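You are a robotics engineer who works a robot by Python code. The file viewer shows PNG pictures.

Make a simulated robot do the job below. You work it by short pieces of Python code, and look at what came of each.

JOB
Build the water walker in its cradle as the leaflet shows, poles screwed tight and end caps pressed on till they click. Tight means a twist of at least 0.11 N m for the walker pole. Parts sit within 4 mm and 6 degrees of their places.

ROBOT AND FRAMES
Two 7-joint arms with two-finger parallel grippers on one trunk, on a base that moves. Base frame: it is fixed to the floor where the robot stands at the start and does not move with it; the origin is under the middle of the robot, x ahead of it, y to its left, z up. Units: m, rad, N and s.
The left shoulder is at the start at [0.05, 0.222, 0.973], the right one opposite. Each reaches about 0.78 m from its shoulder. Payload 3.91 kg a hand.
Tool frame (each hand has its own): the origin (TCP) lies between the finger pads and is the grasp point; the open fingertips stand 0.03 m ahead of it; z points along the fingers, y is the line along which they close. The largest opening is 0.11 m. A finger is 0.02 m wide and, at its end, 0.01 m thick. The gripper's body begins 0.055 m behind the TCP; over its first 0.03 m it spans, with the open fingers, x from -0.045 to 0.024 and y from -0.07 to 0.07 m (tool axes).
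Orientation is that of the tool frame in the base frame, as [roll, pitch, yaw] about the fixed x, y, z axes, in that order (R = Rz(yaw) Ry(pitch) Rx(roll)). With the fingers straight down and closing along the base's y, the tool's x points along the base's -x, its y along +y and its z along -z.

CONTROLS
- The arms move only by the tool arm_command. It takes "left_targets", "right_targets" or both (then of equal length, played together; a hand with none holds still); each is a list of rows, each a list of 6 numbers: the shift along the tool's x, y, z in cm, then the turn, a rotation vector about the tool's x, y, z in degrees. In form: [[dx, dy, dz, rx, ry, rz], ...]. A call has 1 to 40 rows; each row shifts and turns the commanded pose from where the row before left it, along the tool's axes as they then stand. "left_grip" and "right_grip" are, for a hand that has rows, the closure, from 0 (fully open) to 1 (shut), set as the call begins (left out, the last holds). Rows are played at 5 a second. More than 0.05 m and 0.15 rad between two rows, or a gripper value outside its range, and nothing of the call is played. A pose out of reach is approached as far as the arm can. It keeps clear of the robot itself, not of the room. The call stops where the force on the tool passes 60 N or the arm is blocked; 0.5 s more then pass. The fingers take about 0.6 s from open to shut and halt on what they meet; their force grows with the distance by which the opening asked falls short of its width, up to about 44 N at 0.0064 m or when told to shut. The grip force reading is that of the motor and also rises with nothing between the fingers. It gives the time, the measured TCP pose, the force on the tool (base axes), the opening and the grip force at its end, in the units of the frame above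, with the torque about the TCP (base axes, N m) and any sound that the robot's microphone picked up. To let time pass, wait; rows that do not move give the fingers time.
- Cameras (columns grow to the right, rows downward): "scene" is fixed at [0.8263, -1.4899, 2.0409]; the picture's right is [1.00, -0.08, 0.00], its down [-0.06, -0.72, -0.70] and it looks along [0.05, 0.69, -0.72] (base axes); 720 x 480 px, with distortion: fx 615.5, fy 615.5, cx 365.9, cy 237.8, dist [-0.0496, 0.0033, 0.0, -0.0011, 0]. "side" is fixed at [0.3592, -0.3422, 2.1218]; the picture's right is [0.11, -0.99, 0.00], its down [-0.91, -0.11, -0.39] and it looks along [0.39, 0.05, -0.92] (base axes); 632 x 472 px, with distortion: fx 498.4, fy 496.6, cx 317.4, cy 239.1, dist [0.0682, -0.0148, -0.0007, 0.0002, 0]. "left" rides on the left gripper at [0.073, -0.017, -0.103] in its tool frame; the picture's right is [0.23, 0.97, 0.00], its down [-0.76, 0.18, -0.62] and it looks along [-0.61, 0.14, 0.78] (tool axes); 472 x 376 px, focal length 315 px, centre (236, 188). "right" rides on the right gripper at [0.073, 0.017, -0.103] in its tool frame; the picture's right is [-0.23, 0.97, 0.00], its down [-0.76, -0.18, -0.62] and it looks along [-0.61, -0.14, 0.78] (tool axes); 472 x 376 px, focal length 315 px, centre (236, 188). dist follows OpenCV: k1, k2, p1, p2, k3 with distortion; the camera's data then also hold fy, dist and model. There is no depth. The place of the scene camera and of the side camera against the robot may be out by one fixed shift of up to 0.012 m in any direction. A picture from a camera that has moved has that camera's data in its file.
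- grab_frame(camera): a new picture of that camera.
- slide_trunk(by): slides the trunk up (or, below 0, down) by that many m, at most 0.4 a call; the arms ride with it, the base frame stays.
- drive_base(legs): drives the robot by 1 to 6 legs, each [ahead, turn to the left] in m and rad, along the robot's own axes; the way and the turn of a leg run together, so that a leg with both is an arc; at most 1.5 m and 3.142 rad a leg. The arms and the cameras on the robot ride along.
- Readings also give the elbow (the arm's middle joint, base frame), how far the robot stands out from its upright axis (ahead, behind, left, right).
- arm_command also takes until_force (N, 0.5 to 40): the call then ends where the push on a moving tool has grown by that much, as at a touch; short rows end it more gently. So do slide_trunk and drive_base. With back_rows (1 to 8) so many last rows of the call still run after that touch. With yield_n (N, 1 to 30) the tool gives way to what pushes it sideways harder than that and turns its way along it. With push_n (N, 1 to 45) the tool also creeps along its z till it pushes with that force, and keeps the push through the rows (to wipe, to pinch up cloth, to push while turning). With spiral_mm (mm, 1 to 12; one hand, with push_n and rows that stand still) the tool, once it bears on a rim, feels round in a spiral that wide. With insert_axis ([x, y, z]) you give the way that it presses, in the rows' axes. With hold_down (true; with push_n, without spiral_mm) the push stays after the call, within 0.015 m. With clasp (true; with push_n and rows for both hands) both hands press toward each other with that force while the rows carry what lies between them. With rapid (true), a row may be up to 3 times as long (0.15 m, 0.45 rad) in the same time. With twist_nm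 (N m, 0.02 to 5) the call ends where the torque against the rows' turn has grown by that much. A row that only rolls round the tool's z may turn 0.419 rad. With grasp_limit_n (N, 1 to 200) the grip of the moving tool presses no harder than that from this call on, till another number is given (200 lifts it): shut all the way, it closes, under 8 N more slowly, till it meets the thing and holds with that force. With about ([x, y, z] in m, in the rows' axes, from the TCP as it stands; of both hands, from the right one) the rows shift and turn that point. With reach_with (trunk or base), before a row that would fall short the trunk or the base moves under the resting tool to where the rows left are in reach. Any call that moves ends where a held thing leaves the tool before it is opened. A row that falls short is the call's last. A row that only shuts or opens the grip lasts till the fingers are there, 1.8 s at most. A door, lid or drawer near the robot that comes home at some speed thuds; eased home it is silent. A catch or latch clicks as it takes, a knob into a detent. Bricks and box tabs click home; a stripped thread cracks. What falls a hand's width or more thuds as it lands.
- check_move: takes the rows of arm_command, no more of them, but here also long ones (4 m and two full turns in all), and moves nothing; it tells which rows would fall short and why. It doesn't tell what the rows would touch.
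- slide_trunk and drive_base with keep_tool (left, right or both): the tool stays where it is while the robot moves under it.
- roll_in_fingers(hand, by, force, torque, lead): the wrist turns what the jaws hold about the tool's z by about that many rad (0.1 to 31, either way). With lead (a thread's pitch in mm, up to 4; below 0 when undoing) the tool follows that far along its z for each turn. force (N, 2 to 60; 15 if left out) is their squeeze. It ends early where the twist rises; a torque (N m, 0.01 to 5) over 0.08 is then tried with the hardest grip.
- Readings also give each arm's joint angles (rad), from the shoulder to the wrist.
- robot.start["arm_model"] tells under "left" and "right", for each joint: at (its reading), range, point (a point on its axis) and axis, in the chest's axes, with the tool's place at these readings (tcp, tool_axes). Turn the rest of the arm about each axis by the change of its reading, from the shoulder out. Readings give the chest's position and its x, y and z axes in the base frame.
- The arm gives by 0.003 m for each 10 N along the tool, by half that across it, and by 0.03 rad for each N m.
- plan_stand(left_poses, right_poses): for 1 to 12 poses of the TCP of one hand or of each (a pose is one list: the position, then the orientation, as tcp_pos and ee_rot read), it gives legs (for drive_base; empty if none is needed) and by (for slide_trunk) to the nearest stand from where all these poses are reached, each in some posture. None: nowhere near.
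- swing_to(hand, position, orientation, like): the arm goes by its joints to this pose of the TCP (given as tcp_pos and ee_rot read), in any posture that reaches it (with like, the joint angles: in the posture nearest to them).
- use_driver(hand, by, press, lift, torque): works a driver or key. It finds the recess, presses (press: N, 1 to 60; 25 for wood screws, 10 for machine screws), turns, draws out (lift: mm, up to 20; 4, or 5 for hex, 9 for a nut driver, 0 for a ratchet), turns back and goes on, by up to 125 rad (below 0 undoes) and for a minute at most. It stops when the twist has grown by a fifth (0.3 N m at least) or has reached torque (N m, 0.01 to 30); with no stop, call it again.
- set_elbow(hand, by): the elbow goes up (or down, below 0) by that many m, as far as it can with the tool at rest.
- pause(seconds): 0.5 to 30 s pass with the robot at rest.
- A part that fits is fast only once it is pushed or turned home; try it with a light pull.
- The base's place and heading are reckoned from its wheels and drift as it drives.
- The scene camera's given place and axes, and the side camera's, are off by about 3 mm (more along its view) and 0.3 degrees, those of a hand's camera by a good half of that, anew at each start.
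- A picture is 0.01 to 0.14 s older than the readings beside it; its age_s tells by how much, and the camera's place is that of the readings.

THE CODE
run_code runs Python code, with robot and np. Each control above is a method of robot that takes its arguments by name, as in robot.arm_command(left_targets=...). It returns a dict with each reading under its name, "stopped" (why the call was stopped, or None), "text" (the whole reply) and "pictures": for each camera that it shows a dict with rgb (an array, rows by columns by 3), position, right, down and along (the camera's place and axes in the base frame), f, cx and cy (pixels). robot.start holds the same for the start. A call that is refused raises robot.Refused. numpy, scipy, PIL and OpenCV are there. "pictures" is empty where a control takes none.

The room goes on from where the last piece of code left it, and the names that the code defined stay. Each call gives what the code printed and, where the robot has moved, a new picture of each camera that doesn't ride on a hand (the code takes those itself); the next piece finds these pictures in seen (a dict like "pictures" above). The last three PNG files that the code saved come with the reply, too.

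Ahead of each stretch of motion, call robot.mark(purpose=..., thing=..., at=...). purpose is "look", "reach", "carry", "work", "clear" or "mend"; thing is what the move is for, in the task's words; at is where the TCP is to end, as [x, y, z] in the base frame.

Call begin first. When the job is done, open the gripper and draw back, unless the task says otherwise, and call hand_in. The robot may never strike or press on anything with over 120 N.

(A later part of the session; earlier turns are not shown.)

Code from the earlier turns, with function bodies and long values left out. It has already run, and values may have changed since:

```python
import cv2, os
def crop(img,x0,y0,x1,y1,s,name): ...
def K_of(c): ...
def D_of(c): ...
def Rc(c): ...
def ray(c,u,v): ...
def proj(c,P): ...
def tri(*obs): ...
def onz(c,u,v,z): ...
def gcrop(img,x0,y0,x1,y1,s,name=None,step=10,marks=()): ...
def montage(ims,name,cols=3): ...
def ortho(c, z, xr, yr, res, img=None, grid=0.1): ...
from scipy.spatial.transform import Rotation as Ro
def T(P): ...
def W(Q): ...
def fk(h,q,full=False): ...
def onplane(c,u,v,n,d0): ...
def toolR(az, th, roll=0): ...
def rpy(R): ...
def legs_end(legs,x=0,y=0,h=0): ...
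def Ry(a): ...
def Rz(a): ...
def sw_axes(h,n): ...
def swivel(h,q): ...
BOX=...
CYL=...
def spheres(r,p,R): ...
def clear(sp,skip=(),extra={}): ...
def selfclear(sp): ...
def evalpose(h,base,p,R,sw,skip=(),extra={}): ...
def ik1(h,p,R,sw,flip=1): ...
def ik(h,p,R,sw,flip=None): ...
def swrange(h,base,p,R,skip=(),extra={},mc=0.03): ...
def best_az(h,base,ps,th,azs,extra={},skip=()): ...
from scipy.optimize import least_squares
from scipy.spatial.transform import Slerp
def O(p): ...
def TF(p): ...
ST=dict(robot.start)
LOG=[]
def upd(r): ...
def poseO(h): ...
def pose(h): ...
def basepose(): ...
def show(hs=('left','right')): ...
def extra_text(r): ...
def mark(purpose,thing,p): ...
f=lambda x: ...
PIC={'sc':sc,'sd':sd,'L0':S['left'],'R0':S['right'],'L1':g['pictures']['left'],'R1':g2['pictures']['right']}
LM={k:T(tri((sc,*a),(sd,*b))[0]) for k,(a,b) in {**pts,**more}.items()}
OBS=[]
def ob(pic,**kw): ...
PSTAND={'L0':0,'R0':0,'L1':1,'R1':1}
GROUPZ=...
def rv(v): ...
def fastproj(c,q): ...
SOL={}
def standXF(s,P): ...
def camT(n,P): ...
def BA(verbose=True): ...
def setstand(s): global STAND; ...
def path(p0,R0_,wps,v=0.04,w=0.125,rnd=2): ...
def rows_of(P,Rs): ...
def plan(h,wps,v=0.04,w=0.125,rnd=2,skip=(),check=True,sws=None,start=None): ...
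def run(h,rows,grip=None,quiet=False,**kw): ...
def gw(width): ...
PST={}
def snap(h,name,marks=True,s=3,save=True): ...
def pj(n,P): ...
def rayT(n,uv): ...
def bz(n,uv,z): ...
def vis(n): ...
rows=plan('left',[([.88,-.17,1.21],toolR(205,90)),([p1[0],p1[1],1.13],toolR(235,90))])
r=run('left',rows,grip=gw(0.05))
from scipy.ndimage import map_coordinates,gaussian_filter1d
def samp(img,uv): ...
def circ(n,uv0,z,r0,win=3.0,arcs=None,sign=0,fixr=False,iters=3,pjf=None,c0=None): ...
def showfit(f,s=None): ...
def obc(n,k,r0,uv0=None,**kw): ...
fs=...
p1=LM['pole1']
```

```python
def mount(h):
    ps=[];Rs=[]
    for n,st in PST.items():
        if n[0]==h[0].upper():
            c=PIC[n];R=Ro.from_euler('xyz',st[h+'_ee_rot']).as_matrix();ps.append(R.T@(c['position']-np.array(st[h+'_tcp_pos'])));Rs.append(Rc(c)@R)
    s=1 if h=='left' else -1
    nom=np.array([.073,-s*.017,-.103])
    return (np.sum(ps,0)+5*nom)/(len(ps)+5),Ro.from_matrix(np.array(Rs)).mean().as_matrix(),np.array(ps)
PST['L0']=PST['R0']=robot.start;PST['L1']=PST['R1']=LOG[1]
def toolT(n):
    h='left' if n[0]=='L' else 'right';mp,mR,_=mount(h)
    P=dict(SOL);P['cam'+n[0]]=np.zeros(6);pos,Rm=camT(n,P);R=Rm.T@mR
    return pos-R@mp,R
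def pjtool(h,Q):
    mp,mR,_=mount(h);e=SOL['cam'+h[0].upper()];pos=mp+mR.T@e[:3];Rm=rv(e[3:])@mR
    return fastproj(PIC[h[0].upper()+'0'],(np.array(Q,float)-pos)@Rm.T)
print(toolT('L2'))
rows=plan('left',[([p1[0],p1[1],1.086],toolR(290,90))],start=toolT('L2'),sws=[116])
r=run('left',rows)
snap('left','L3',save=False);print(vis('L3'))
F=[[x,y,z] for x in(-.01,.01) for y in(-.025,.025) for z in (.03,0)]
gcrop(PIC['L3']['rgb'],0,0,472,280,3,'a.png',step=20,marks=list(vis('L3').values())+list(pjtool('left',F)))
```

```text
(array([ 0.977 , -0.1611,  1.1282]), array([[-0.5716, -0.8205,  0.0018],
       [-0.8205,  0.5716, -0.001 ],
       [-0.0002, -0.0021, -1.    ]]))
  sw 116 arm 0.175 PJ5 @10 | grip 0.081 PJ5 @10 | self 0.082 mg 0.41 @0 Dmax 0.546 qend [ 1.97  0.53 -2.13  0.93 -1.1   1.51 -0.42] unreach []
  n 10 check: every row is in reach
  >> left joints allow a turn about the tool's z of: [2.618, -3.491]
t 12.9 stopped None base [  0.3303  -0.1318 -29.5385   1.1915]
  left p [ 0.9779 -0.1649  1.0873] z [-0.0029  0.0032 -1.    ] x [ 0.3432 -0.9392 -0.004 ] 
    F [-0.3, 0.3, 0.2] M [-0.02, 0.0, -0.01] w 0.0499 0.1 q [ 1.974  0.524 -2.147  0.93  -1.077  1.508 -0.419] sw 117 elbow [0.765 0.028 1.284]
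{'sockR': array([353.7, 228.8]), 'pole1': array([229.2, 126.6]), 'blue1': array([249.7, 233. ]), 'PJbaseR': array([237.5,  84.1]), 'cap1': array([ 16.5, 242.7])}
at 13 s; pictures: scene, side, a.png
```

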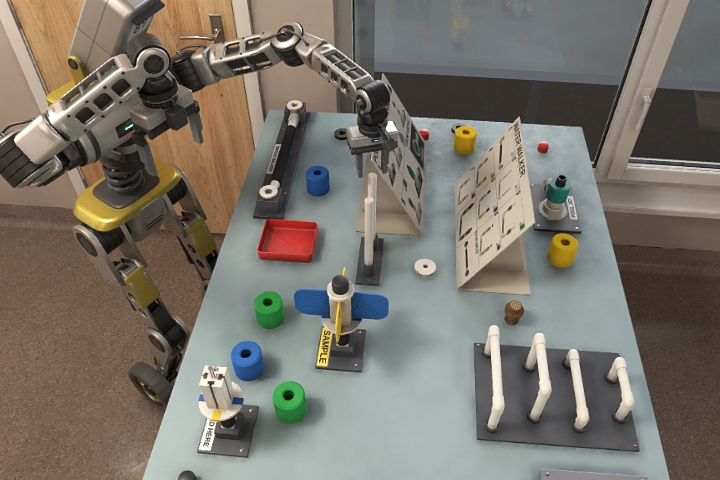

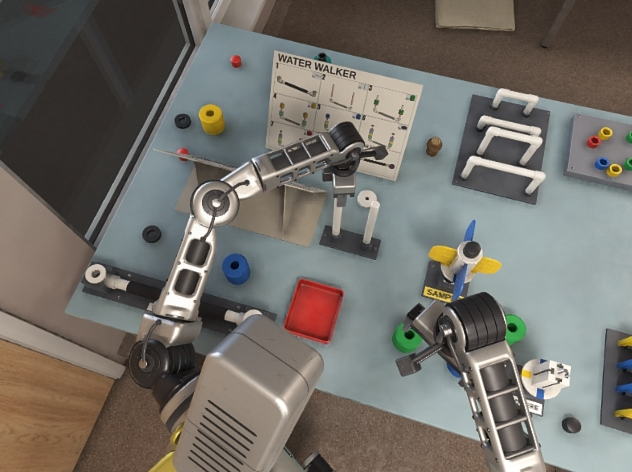

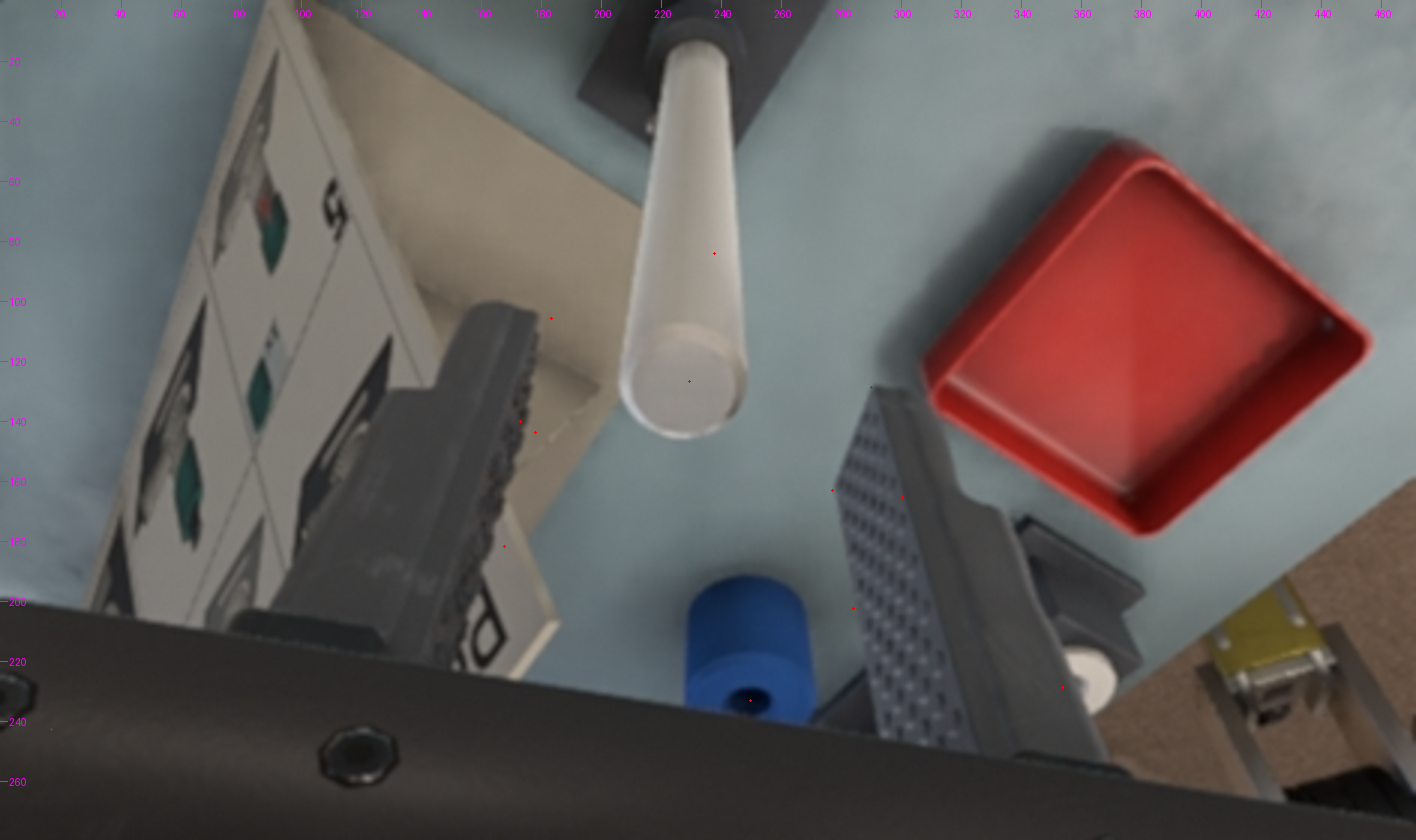

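```python
ims=[]
for n,h,w in (('L3','left',.0499),('L1','left',.1099),('R1','right',.11)):
    for sy in(-1,1):
        uv=pjtool(h,[[.01,sy*w/2,.03],[-.01,sy*w/2,.03]]);c=uv.mean(0).astype(int)
        ims.append(gcrop(np.clip(PIC[n]['rgb']*1.25,0,255),c[0]-25,c[1]-30,c[0]+25,c[1]+30,9,marks=uv,step=5))
montage(ims,'a.png',3)
```

```text
at 13 s; pictures: a.png
```

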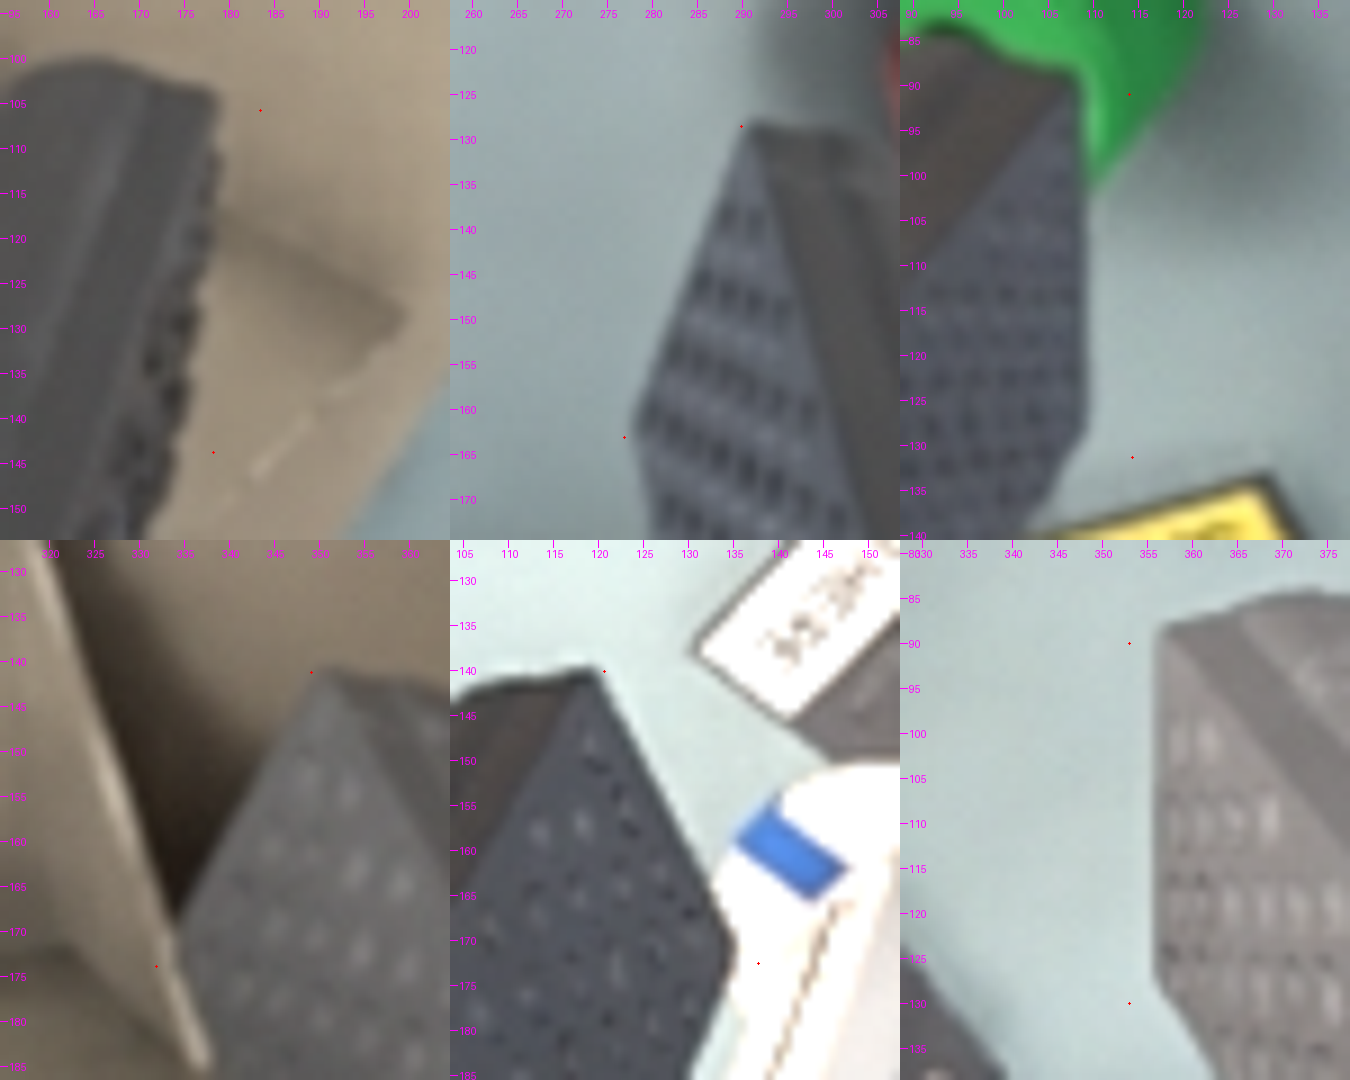

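```python
FOBS=[('left',.0499,1,-1,(178.7,103.6)),('left',.0499,1,1,(290.8,127.8)),('left',.0499,-1,1,(277.6,162.1)),('left',.1099,1,-1,(109,88.1)),('left',.1099,-1,-1,(109.3,128.3)),('left',.1099,1,1,(349.9,140.4)),('left',.1099,-1,1,(333.2,171.5)),
('right',.11,1,-1,(120.1,139.5)),('right',.11,-1,-1,(135.8,171.4)),('right',.11,1,1,(356.1,88.1)),('right',.11,-1,1,(355.7,127.2))]
FROZEN=set()
def BA(verbose=True,only=None):
    P0={};sig={}
    def add(k,v,s=None): 
        P0[k]=np.array(SOL.get(k,v),float)
        if s is not None: sig[k]=np.array(s,float)
    for k in('sc','sd'): add('cam'+k,np.zeros(6),[.003,.003,.006]+[.005]*3)
    for k in 'LR': add('cam'+k,np.zeros(6),[.0015,.0015,.003]+[.003]*3)
    add('dz',[0],[.008]);add('fing',[0,0,0],[.002,.001,.001])
    MT={h:mount(h) for h in('left','right')}
    pics=sorted({o[0] for o in OBS})
    for n in pics:
        if n in PSTAND: add('n'+n,np.zeros(6),[.0006]*3+[.0015]*3);add('st%d'%PSTAND[n],np.zeros(3),[.008,.008,.002] if PSTAND[n]==0 else [.5,.5,.3])
    for k in {o[1] for o in OBS}: add('P'+k,LM[k])
    keys=list(P0);ix=np.cumsum([0]+[len(P0[k]) for k in keys])
    un=lambda x:{k:x[ix[i]:ix[i+1]] for i,k in enumerate(keys)}
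    by={n:[o for o in OBS if o[0]==n] for n in pics};uvs={n:np.array([o[2] for o in by[n]]) for n in pics}
    def res(x,rep=False):
        P=un(x);out=[]
        for n in pics:
            pos,Rm=camT(n,P);q=(np.array([P['P'+o[1]] for o in by[n]])-pos)@Rm.T
            e=fastproj(PIC[n],q)-uvs[n];out.append(e.ravel()/0.45)
            if rep and (abs(e).max()>0.9): print(n,'rms %.2f'%np.sqrt((e**2).mean()),[(o[1],d.round(1).tolist()) for o,d in zip(by[n],e) if abs(d).max()>0.9])
        for h in MT:
            mp,mR,_=MT[h];e=P['cam'+h[0].upper()];fo=[o for o in FOBS if o[0]==h];fg=P['fing']
            Q=np.array([[sx*(.01+fg[2]),sy*(w/2+fg[0]),.03+fg[1]] for _,w,sx,sy,_ in fo])
            e=fastproj(PIC[h[0].upper()+'0'],(Q-mp-mR.T@e[:3])@(rv(e[3:])@mR).T)-np.array([o[4] for o in fo]);out.append(e.ravel()/.5)
            if rep and abs(e).max()>1: print(h,'fingers',e.round(1).tolist())
        for k,s in sig.items(): out.append(P[k]/s)
        for gname,gk in GROUPZ.items():
            z=np.array([P['P'+k][2] for k in gk if 'P'+k in P])
            if len(z)>1: out.append((z-z.mean())/(.0012 if gname=='table' else .0003))
        out.append(np.concatenate([(P[k]-P0[k])/.05 for k in keys if k[0]=='P']))
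        return np.concatenate(out)
    s=least_squares(res,np.concatenate([P0[k] for k in keys]),loss='soft_l1',f_scale=2,x_scale=0.003,max_nfev=25,ftol=1e-5)
    SOL.update(un(s.x))
    for k in keys:
        if k[0]=='P': LM[k[1:]]=SOL[k]
    setstand(STAND)
    if verbose:
        res(s.x,True)
        for k in sorted(keys):
            if (verbose is True and k[0]!='n') or (verbose is not True and (k in verbose or k[1:] in verbose)): print(k,SOL[k])
f=obc('L3','pole1',.0107,(227.3,126.5),sign=-1,arcs=[(10,185)]);ob('L3',blue1=(249,233))
f2=obc('L2','pole1',.0107,sign=-1,arcs=[(-45,130)])
montage([showfit(f),showfit(f2)],'a.png',2)
BA(['pole1','pole2','sockL','blue1','cNL','camL','camR','fing','dz','st1','nL3','nL2'])
p,R=toolT('L3');print(p,R,R.T@(LM['pole1']-p),mount('left'))
```

```text
L3 pole1 c [ 0.9796 -0.1616  1.0487] r 0.0108 rms 0.06 [227.4826 127.1566]
L2 pole1 c [ 0.979  -0.1622  1.0487] r 0.0107 rms 0.05 [229.8397  94.8006]
Pblue1 [0.7952 0.0705 0.8459]
PcNL [0.5578 0.4767 0.7809]
Ppole1 [ 0.9783 -0.1628  1.0493]
Ppole2 [ 0.979  -0.2532  1.0493]
PsockL [0.6655 0.4126 0.8497]
camL [ 0.002   0.0002  0.002   0.0036 -0.0011  0.001 ]
camR [-0.0001  0.0015 -0.0009  0.0006 -0.0015 -0.0011]
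dz [0.0008]
fing [ 0.0013  0.0004 -0.0002]
nL2 [-0.     -0.0001 -0.      0.0007 -0.0003  0.0001]
nL3 [-0.     -0.     -0.      0.0001 -0.0001  0.    ]
st1 [-0.0048 -0.0073 -0.0097]
[ 0.9771 -0.1648  1.0886] [[ 0.343  -0.9393 -0.0012]
 [-0.9393 -0.343   0.0026]
 [-0.0029  0.0002 -1.    ]] [-0.0014 -0.0018  0.0393] (array([ 0.0731, -0.0172, -0.1034]), array([[ 0.2262,  0.9741, -0.0018],
       [-0.7619,  0.1758, -0.6234],
       [-0.6069,  0.1423,  0.7819]]), array([[ 0.0732, -0.0165, -0.1037],
       [ 0.0742, -0.0187, -0.1036],
       [ 0.074 , -0.0176, -0.1039],
       [ 0.0715, -0.017 , -0.1048]]))
at 13 s; pictures: a.png
```

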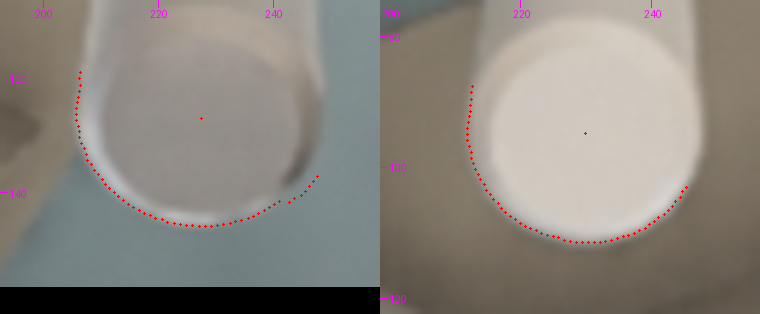

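```python
Z=[0,0,0,0,0,0]
p1=LM['pole1']
mark('reach','walker pole',p1-[0,0,.012])
rows=plan('left',[(p1-[0,0,.012],None)],start=toolT('L3'),v=.02,check=False)
r=run('left',rows)
snap('left','L4',save=False)
def circ_tool(n,h,c0,z,r0,**kw): 
    f=circ(n,None,z,r0,pjf=lambda Q:pjtool(h,Q),c0=c0,**kw);print(n,'tool c',f['c'],'r %.4f rms %.2f'%(f['r'],f['rms']));return f
f=circ_tool('L4','left',[0,0],-.012,.0107,win=6,sign=-1,arcs=[(85,255)])
gcrop(PIC['L4']['rgb'],0,0,472,280,3,'a.png',step=20,marks=list(f['E'])+list(pjtool('left',[[0,0,z] for z in(-.012,0,.03,.1,.2)])))
```

```text
>> left joints allow a turn about the tool's z of: [2.618, -3.491]
t 14.2 stopped None base [  0.3299  -0.1329 -29.5581   1.1915]
  left p [ 0.979  -0.1632  1.0345] z [ 0.0005  0.0034 -1.    ] x [ 0.3382 -0.9411 -0.003 ] 
    F [0.2, 0.7, 0.6] M [0.02, 0.01, 0.0] w 0.0499 0.0 q [ 1.892  0.548 -2.154  0.974 -1.11   1.407 -0.405] sw 118 elbow [0.773 0.034 1.265]
L4 tool c [-0.0011  0.0007 -0.012 ] r 0.0105 rms 0.16
at 14 s; pictures: scene, side, a.png
```

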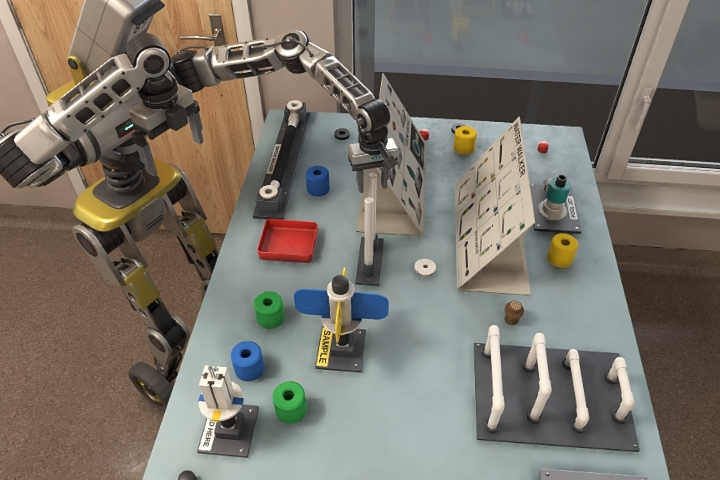

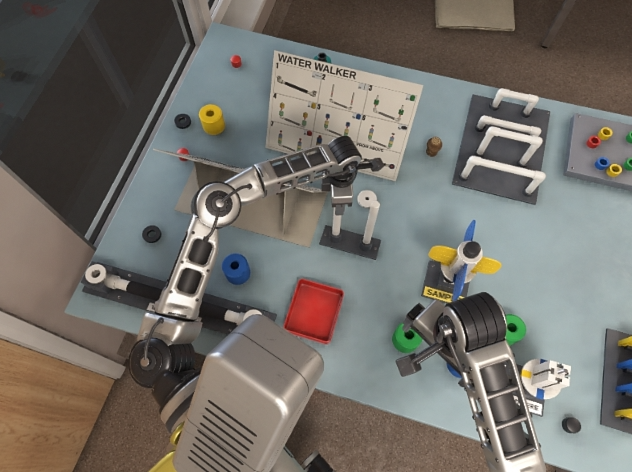

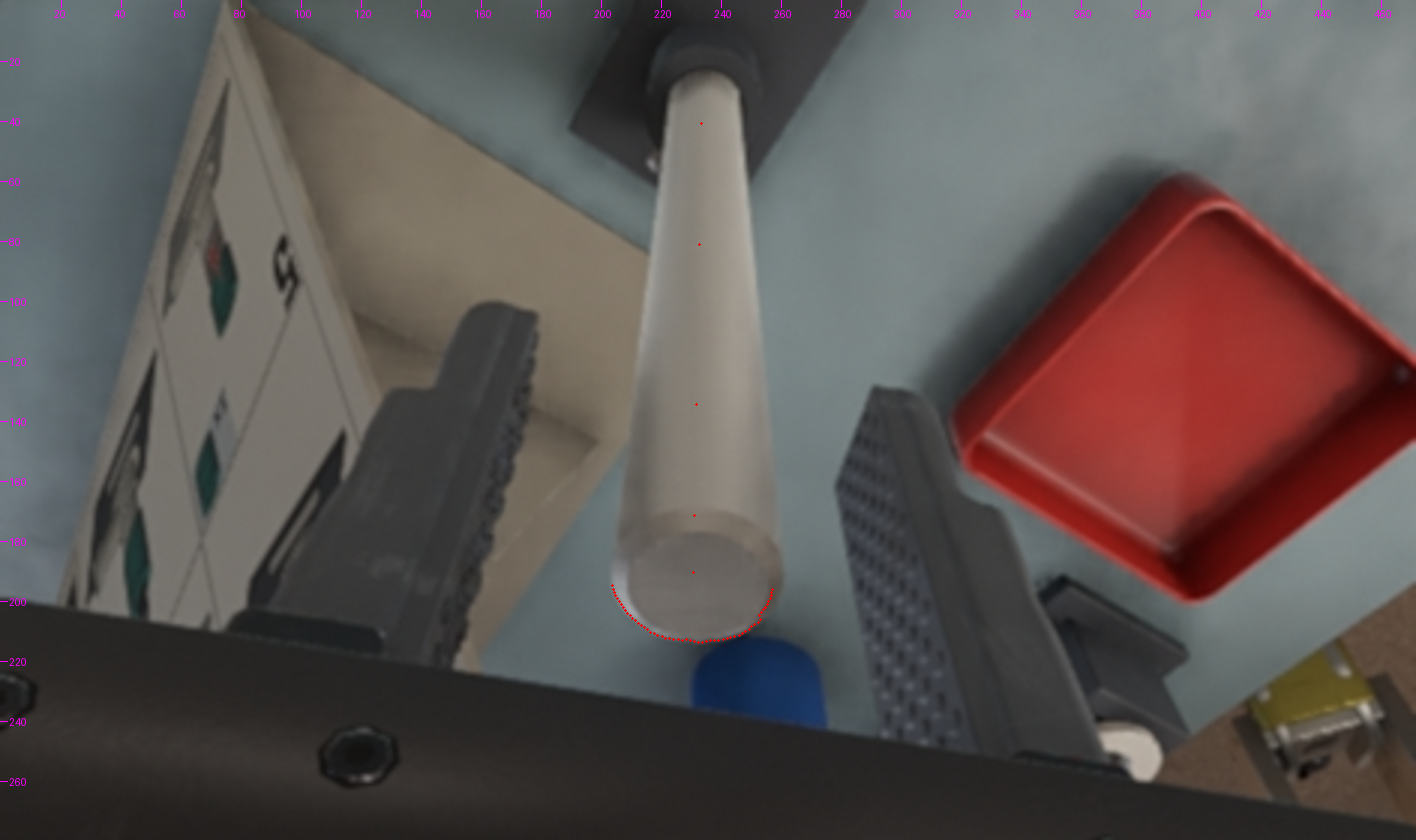

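```python
r=run('left',[[0,0.03,0,0,0,0],Z,Z,Z],grip=1,grasp_limit_n=22)
p,R=pose('left')
mark('carry','walker pole',[*LM['sockL'][:2],1.10])
r=run('left',[[0,0,-1,0,0,0]]*5,until_force=8)
snap('left','L5',marks=False,s=2.5)
c=robot.grab_frame(camera='scene')['pictures']['scene'];gcrop(c['rgb'],340,140,410,290,6,'a.png')
```

```text
>> left joints allow a turn about the tool's z of: [2.618, -3.491]
t 16.4 stopped None base [  0.3299  -0.1328 -29.5581   1.1914]
  left p [ 0.9789 -0.163   1.0342] z [ 0.0005  0.0034 -1.    ] x [ 0.3382 -0.9411 -0.003 ] 
    F [0.3, -0.3, 0.8] M [-0.03, 0.0, -0.04] w 0.0202 20.1 q [ 1.892  0.55  -2.154  0.974 -1.11   1.405 -0.405] sw 118 elbow [0.773 0.034 1.265]
  >> left joints allow a turn about the tool's z of: [2.618, -3.491]
t 18.9 stopped None base [  0.33    -0.1328 -29.5581   1.1914]
  left p [ 0.9783 -0.1637  1.0839] z [ 0.0005  0.0034 -1.    ] x [ 0.3391 -0.9407 -0.003 ] 
    F [0.0, -0.5, -0.9] M [0.0, 0.0, -0.02] w 0.0202 20.1 q [ 1.962  0.536 -2.128  0.935 -1.098  1.51  -0.419] sw 116 elbow [0.768 0.032 1.283]
at 19 s; pictures: scene, side, L5.png, a.png
```

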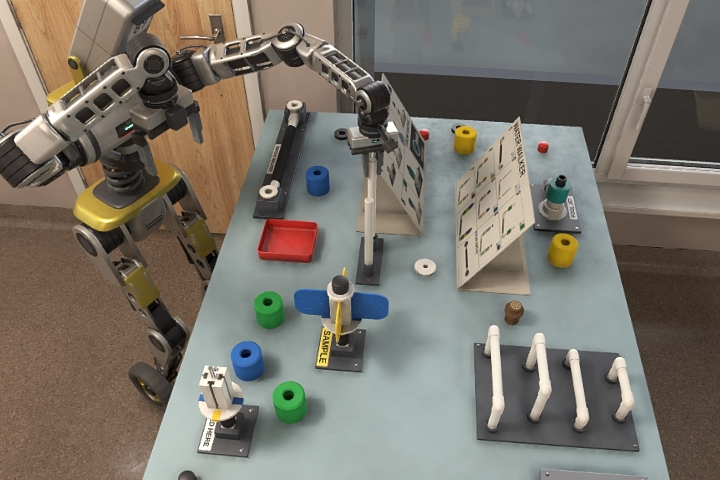

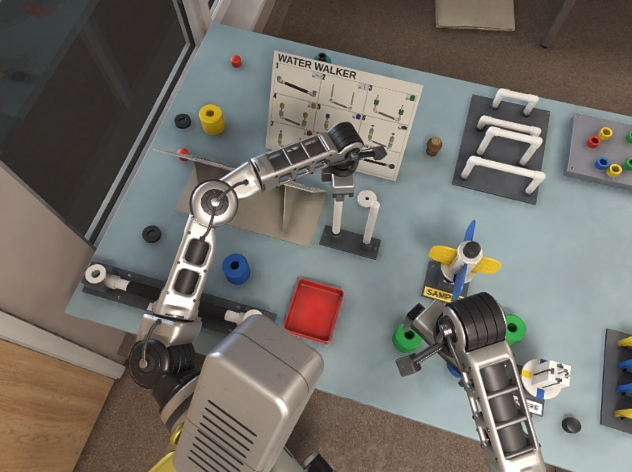

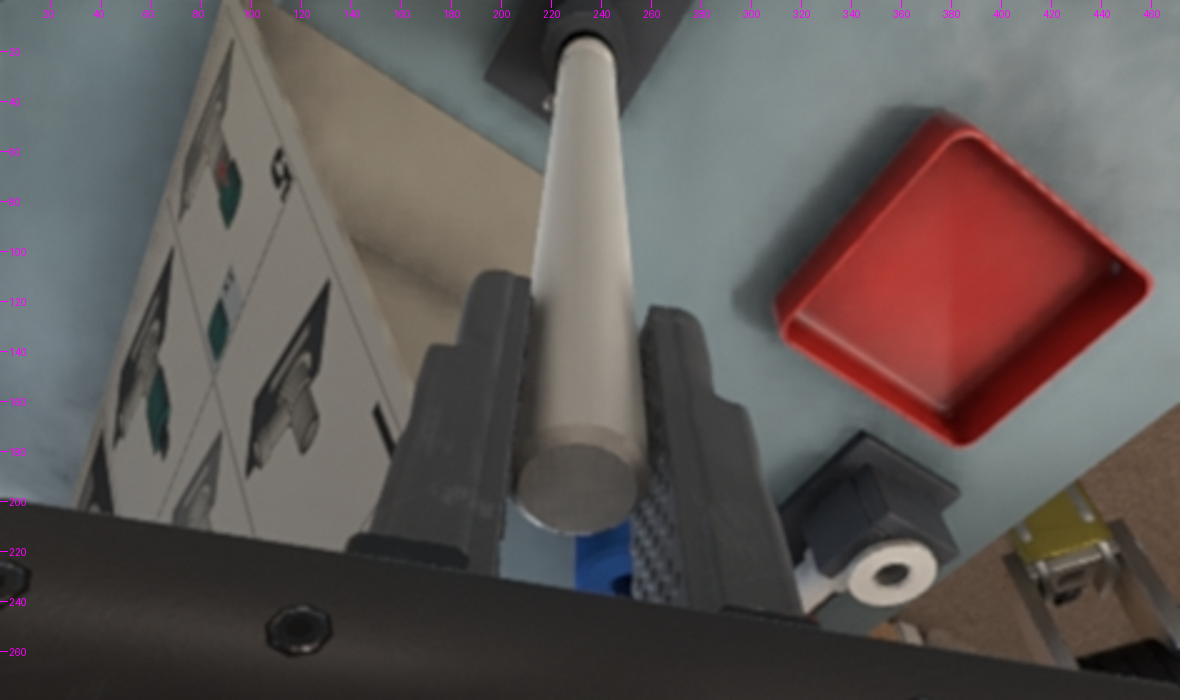

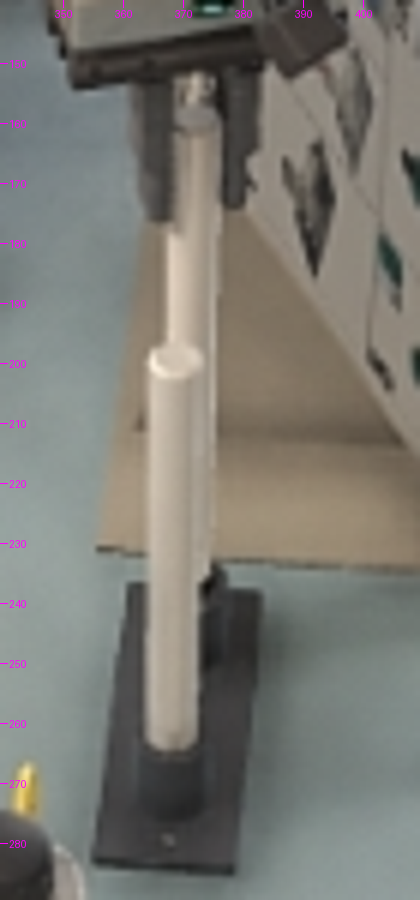

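```python
CYL.pop('pole1')
f=obc('L5','sockR',.026,(356,228),sign=-1);ob('L5',trayFL=(300,300));OBS.pop()
sLp=LM['sockL']
wps=[([.965,-.163,1.115],toolR(300,90)),([.87,-.12,1.14],toolR(330,90)),([.81,.17,1.14],toolR(415,90)),([sLp[0]+.004,sLp[1]-.006,1.135],toolR(492,90)),([sLp[0],sLp[1],1.118],toolR(500,90))]
rows=plan('left',wps,w=.135,sws=[95,105,116,130])
```

```text
L5 sockR c [ 0.6662 -0.0283  0.8497] r 0.0266 rms 0.10 [356.563  230.1465]
  sw 95 arm 0.139 wall @30 | grip 0.080 PJ5 @0 | self 0.092 mg 0.09 @30 Dmax 0.540 qend [ 1.25  2.48 -1.23  1.61 -1.31  1.69  2.15] unreach []
  sw 105 arm 0.139 wall @30 | grip 0.080 PJ5 @0 | self 0.090 mg 0.05 @29 Dmax 0.540 qend [ 1.1   2.52 -1.27  1.61 -1.2   1.57  2.11] unreach []
  sw 116 arm 0.139 wall @30 | grip 0.080 PJ5 @0 | self 0.086 mg 0.00 @28 Dmax 0.540 qend [ 0.94  2.56 -1.31  1.61 -1.06  1.44  2.05] unreach []
  sw 130 arm 0.139 wall @30 | grip 0.080 PJ5 @0 | self 0.078 mg -0.05 @27 Dmax 0.540 qend [ 0.74  2.6  -1.38  1.61 -0.87  1.3   1.95] unreach []
  n 30 check: left hand would fall short: row 15, 16, 17, 18, 19, 20, 21, 22, 23, 24, 25 (row 15: joint 1, 6 at its end (1 is at the shoulder); short by 0.006 m and 0.035 rad; another posture of the arm reaches the last pose; with reach_with the robot looks for a place from which the rows are in reach)
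at 19 s; pictures: scene, side
```

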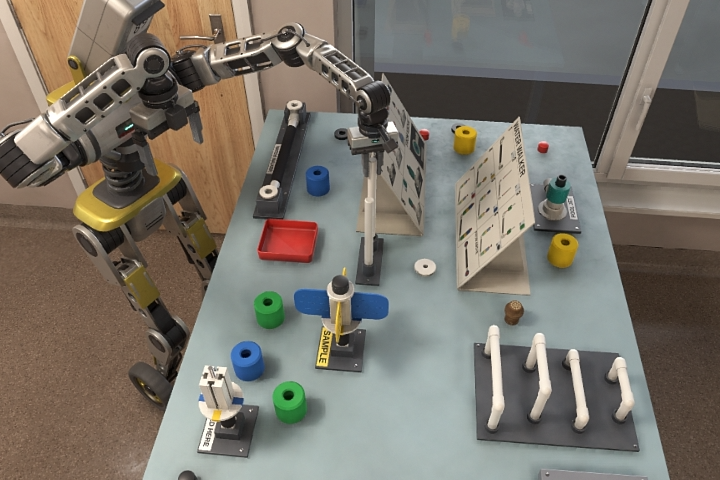

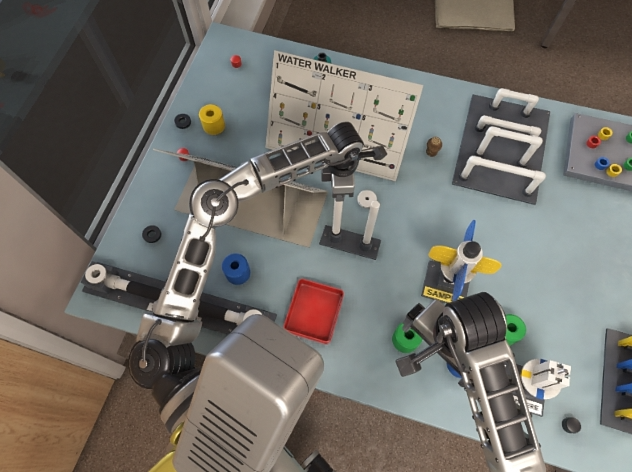

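```python
def tovirt(base,p,R):
    b=basepose();Ra=Rz(np.radians(b[2]-base[2]))
    return Ra@(np.array(p,float)-[base[0],base[1],base[3]])+[b[0],b[1],b[3]],Ra@R
def fromvirt(base,p,R):
    b=basepose();Ra=Rz(np.radians(base[2]-b[2]))
    return Ra@(np.array(p,float)-[b[0],b[1],b[3]])+[base[0],base[1],base[3]],Ra@R
def vcheck(h,segs):
    # segs: list of (base or None, p, R); long rows
    P=[pose(h)[0]];Rs=[pose(h)[1]]
    for base,p,R in segs:
        if base is not None: p,R=tovirt(base,p,R)
        P.append(np.array(p,float));Rs.append(R)
    try: t=robot.check_move(**{h+'_targets':rows_of(P,Rs)})['text']
    except robot.Refused as e: t='refused '+str(e)
    return t.replace('\n',' | ').replace('; with reach_with the robot looks for a place from which the rows are in reach','')
b=basepose()
for hd in (-8,-4,0,4,8,12):
    B=[b[0],b[1],hd,b[3]]
    pre=[(None,[.965,-.163,1.115],toolR(300,90)),(None,[.87,-.19,1.14],toolR(340,90)),(B,[*sLp[:2],1.13],toolR(490,90)),(B,[*sLp[:2],1.08],toolR(490,90))]
    post=[(B,[*sLp[:2],1.08],toolR(370,90)),(B,[*sLp[:2],1.14],toolR(370,90)),(B,[.80,-.05,1.05],toolR(-30,60)),(B,[.725,-.345,.88],toolR(-75,30)),(B,[.743,-.414,.835],toolR(-75,30))]
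    print(hd,fromvirt(B,[.87,-.19,1.14],np.eye(3))[0],vcheck('left',pre+post))
    print('   R',vcheck('right',[(B,[.75,-.15,1.15],toolR(60,90)),(B,[.666,-.028,1.12],toolR(0,90)),(B,[.666,-.028,1.08],toolR(-50,90))]))
for hd in (12,16,20,24):
    B=[b[0],b[1],hd,b[3]];print(hd,vcheck('right',[(B,[.979,-.253,1.10],toolR(70,90)),(B,[.979,-.253,1.035],toolR(70,90))]))
```

```text
-8 [0.8533 0.0124 1.14  ] left hand would fall short: row 3, 4, 5 (row 3: joint 6 at its end (1 is at the shoulder); short by 0.127 m and 0.628 rad; another posture of the arm reaches the last pose)
   R every row is in reach
-4 [0.8418 0.0486 1.14  ] every row is in reach
   R every row is in reach
0 [0.828  0.0838 1.14  ] every row is in reach
   R every row is in reach
4 [0.8116 0.118  1.14  ] every row is in reach
   R every row is in reach
8 [0.793 0.151 1.14 ] left hand would fall short: row 9 (row 9: joint 2 at its end (1 is at the shoulder); short by 0.022 m and 0.0 rad; the last pose is in reach with the trunk moved by -0.05 m)
   R every row is in reach
12 [0.772  0.1826 1.14  ] left hand would fall short: row 9 (row 9: joint 2, 5 at its end (1 is at the shoulder); short by 0.044 m and 0.0 rad; the last pose is in reach with the trunk moved by -0.15 m)
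   R every row is in reach
12 every row is in reach
16 every row is in reach
20 every row is in reach
24 every row is in reach
at 19 s; pictures: scene, side
```

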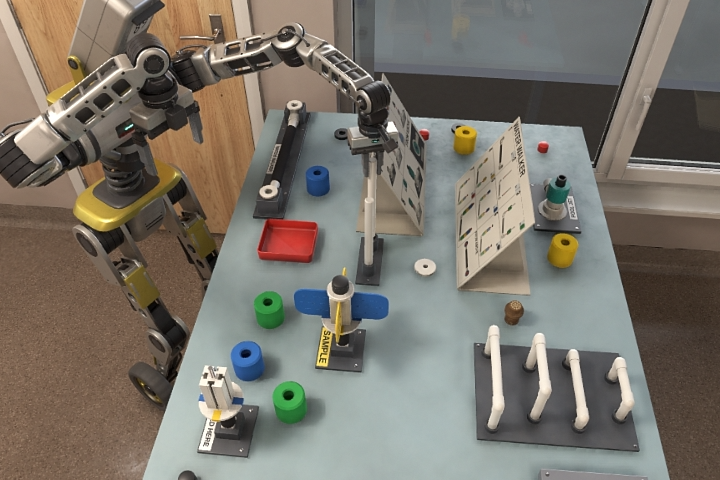

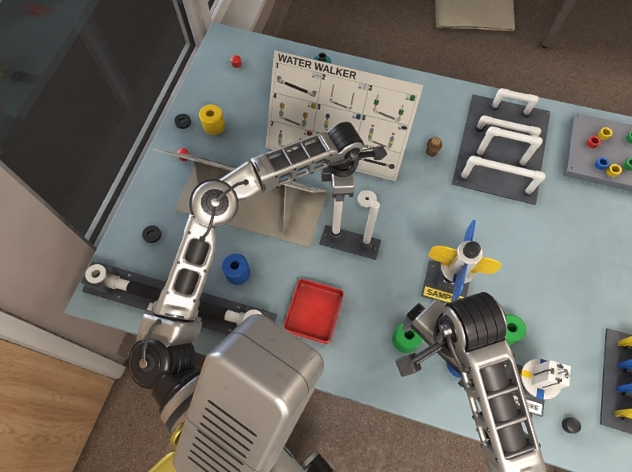

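```python
for d,hd in ((.035,5),(.045,4),(.045,7),(.03,8)):
    x,y,hh=legs_end([[d,np.radians(hd-b[2])]],b[0],b[1],np.radians(b[2]));B=[x,y,hd,b[3]]
    pre=[(None,[.965,-.163,1.115],toolR(300,90)),(None,[.83,-.19,1.14],toolR(340,90)),(B,[*sLp[:2],1.13],toolR(490,90)),(B,[*sLp[:2],1.08],toolR(490,90))]
    post=[(B,[*sLp[:2],1.08],toolR(370,90)),(B,[*sLp[:2],1.14],toolR(370,90)),(B,[.82,-.05,1.05],toolR(-30,60)),(B,[.725,-.345,.88],toolR(-75,30)),(B,[.743,-.414,.835],toolR(-75,30))]
    print(np.round(B,3),fromvirt(B,[.83,-.19,1.14],np.eye(3))[0],vcheck('left',pre+post))
    print('   R',vcheck('right',[(B,[.979,-.253,1.10],toolR(90,90)),(B,[.979,-.253,1.035],toolR(70,90)),(B,[.979,-.253,1.09],toolR(70,90)),(B,[.666,-.028,1.125],toolR(-30,90)),(B,[.666,-.028,1.08],toolR(-30,90)),(B,[.666,-.028,1.08],toolR(-150,90)),(B,[.666,-.028,1.08],toolR(-270,90)),(B,[.666,-.028,1.14],toolR(-270,90))]))
    print('   Rf',vcheck('right',[(B,[.75,-.45,1.1],toolR(50,70)),(B,[.835,-.66,.84],toolR(-52,30)),(B,[.78,-.55,1.1],toolR(-30,30)),(B,[.666,-.035,1.16],toolR(80,30)),(B,[.666,-.035,.9],toolR(80,30))]))
```

```text
[ 0.364 -0.14   5.     1.191] [0.8079 0.0964 1.14  ] every row is in reach
   R right hand would fall short: row 6, 7, 8 (row 6: the arm would meet the robot's body; short by 0.001 m and 0.628 rad; another posture of the arm reaches the last pose)
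   Rf right hand would fall short: row 2, 3, 4, 5 (row 2: joint 5 at its end (1 is at the shoulder); short by 0.104 m and 0.576 rad; another posture of the arm reaches the last pose)
[ 0.373 -0.143  4.     1.191] [0.8216 0.0861 1.14  ] every row is in reach
   R right hand would fall short: row 6, 7, 8 (row 6: the arm would meet the robot's body; short by 0.0 m and 0.681 rad; another posture of the arm reaches the last pose)
   Rf right hand would fall short: row 2, 3, 4, 5 (row 2: joint 3, 5 at its end (1 is at the shoulder); short by 0.104 m and 0.576 rad; another posture of the arm reaches the last pose)
[ 0.373 -0.141  7.     1.191] [0.8091 0.1104 1.14  ] every row is in reach
   R right hand would fall short: row 6, 7, 8 (row 6: the arm would meet the robot's body; short by 0.0 m and 0.663 rad; another posture of the arm reaches the last pose)
   Rf right hand would fall short: row 2, 3, 4, 5 (row 2: joint 3, 5 at its end (1 is at the shoulder); short by 0.106 m and 0.576 rad; another posture of the arm reaches the last pose)
[ 0.359 -0.138  8.     1.191] [0.7902 0.1211 1.14  ] every row is in reach
   R right hand would fall short: row 6, 7, 8 (row 6: the arm would meet the robot's body; short by 0.0 m and 0.559 rad; another posture of the arm reaches the last pose)
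   Rf right hand would fall short: row 2, 3, 4, 5 (row 2: joint 3, 5 at its end (1 is at the shoulder); short by 0.103 m and 0.559 rad; another posture of the arm reaches the last pose)
at 19 s; pictures: scene, side
```

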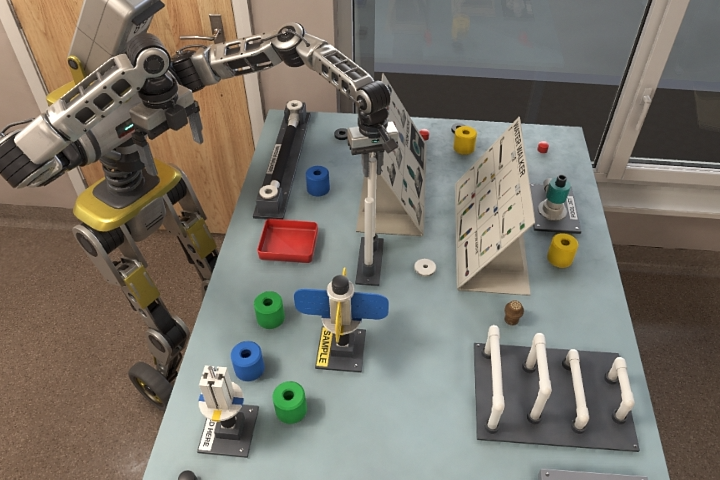

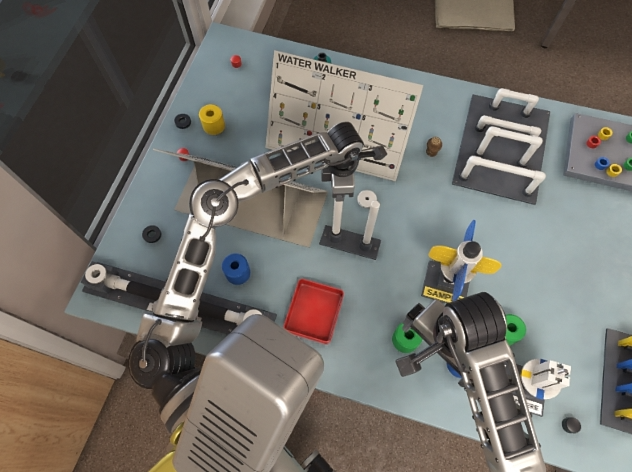

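```python
mark('carry','walker pole',[*LM['sockL'][:2],1.10])
rows=plan('left',[([.96,-.163,1.115],toolR(305,90)),([.83,-.18,1.14],toolR(350,90))],w=.135,check=False)
r=run('left',rows)
b=basepose()
r=upd(robot.drive_base(legs=[[0.035,float(np.radians(6-b[2]))]]));extra_text(r)
def newstand():
    global STAND
    s=STAND+1;SOL['st%d'%s]=SOL['st%d'%STAND].copy();setstand(s)
newstand();show()
snap('left','L6');snap('right','R2');print(vis('L6'),vis('R2'))
```

```text
>> left joints allow a turn about the tool's z of: [4.189, -2.094]
t 21.3 stopped None base [  0.329   -0.1336 -29.5581   1.1925]
  left p [ 0.8295 -0.1821  1.1403] z [-0.005   0.0003 -1.    ] x [ 0.9847 -0.1739 -0.005 ] 
    F [0.0, 0.1, 0.1] M [0.01, -0.02, -0.02] w 0.0202 20.2 q [ 2.307  0.661 -2.162  1.62  -1.009  1.475  1.101] sw 117 elbow [0.727 0.09  1.346]
t 23.7 stopped None base [ 0.3642 -0.1397  6.3334  1.1923]
  left p [0.7974 0.1148 1.1408] z [-0.002   0.0041 -1.    ] x [0.8999 0.436  0.    ] 
    F [-0.3, 0.7, 0.9] M [-0.02, 0.0, 0.01] w 0.0202 20.0 q [ 2.309  0.658 -2.162  1.623 -1.012  1.477  1.103] sw 117 elbow [0.557 0.273 1.346]
  right p [ 0.762  -0.2061  1.3128] z [ 0.001  -0.0003 -1.    ] x [-0.994  -0.1094 -0.001 ] 
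    F [0.5, -0.2, 0.0] M [-0.01, -0.02, -0.03] w 0.11 0.0 q [ 2.26   0.442 -1.489  1.396 -0.974  2.012 -2.019] sw 98 elbow [ 0.661 -0.44   1.367]
{'sockR': array([255.8, 161.7]), 'blue1': array([263.9,  46. ]), 'blue2': array([470. , 279.7]), 'green1': array([441.9, 244.2]), 'PJbaseR': array([421.7,  34.9])} {'pole1': array([281.8, 182.7]), 'pole2': array([221.2, 189. ]), 'blue2': array([0.6, 3.7]), 'green1': array([97.1,  5.3]), 'cap2': array([444.4, 253.6]), 'white': array([247.6, 168.2]), 'WWbotR': array([225.4, 196.4]), 'PJbaseR': array([297. ,  80.6]), 'cFL': array([471.8, 274.6]), 'sampNL': array([126.5,  76.3]), 'sampFL': array([143.1, 125.4])}
at 24 s; pictures: scene, side, L6.png, R2.png
```

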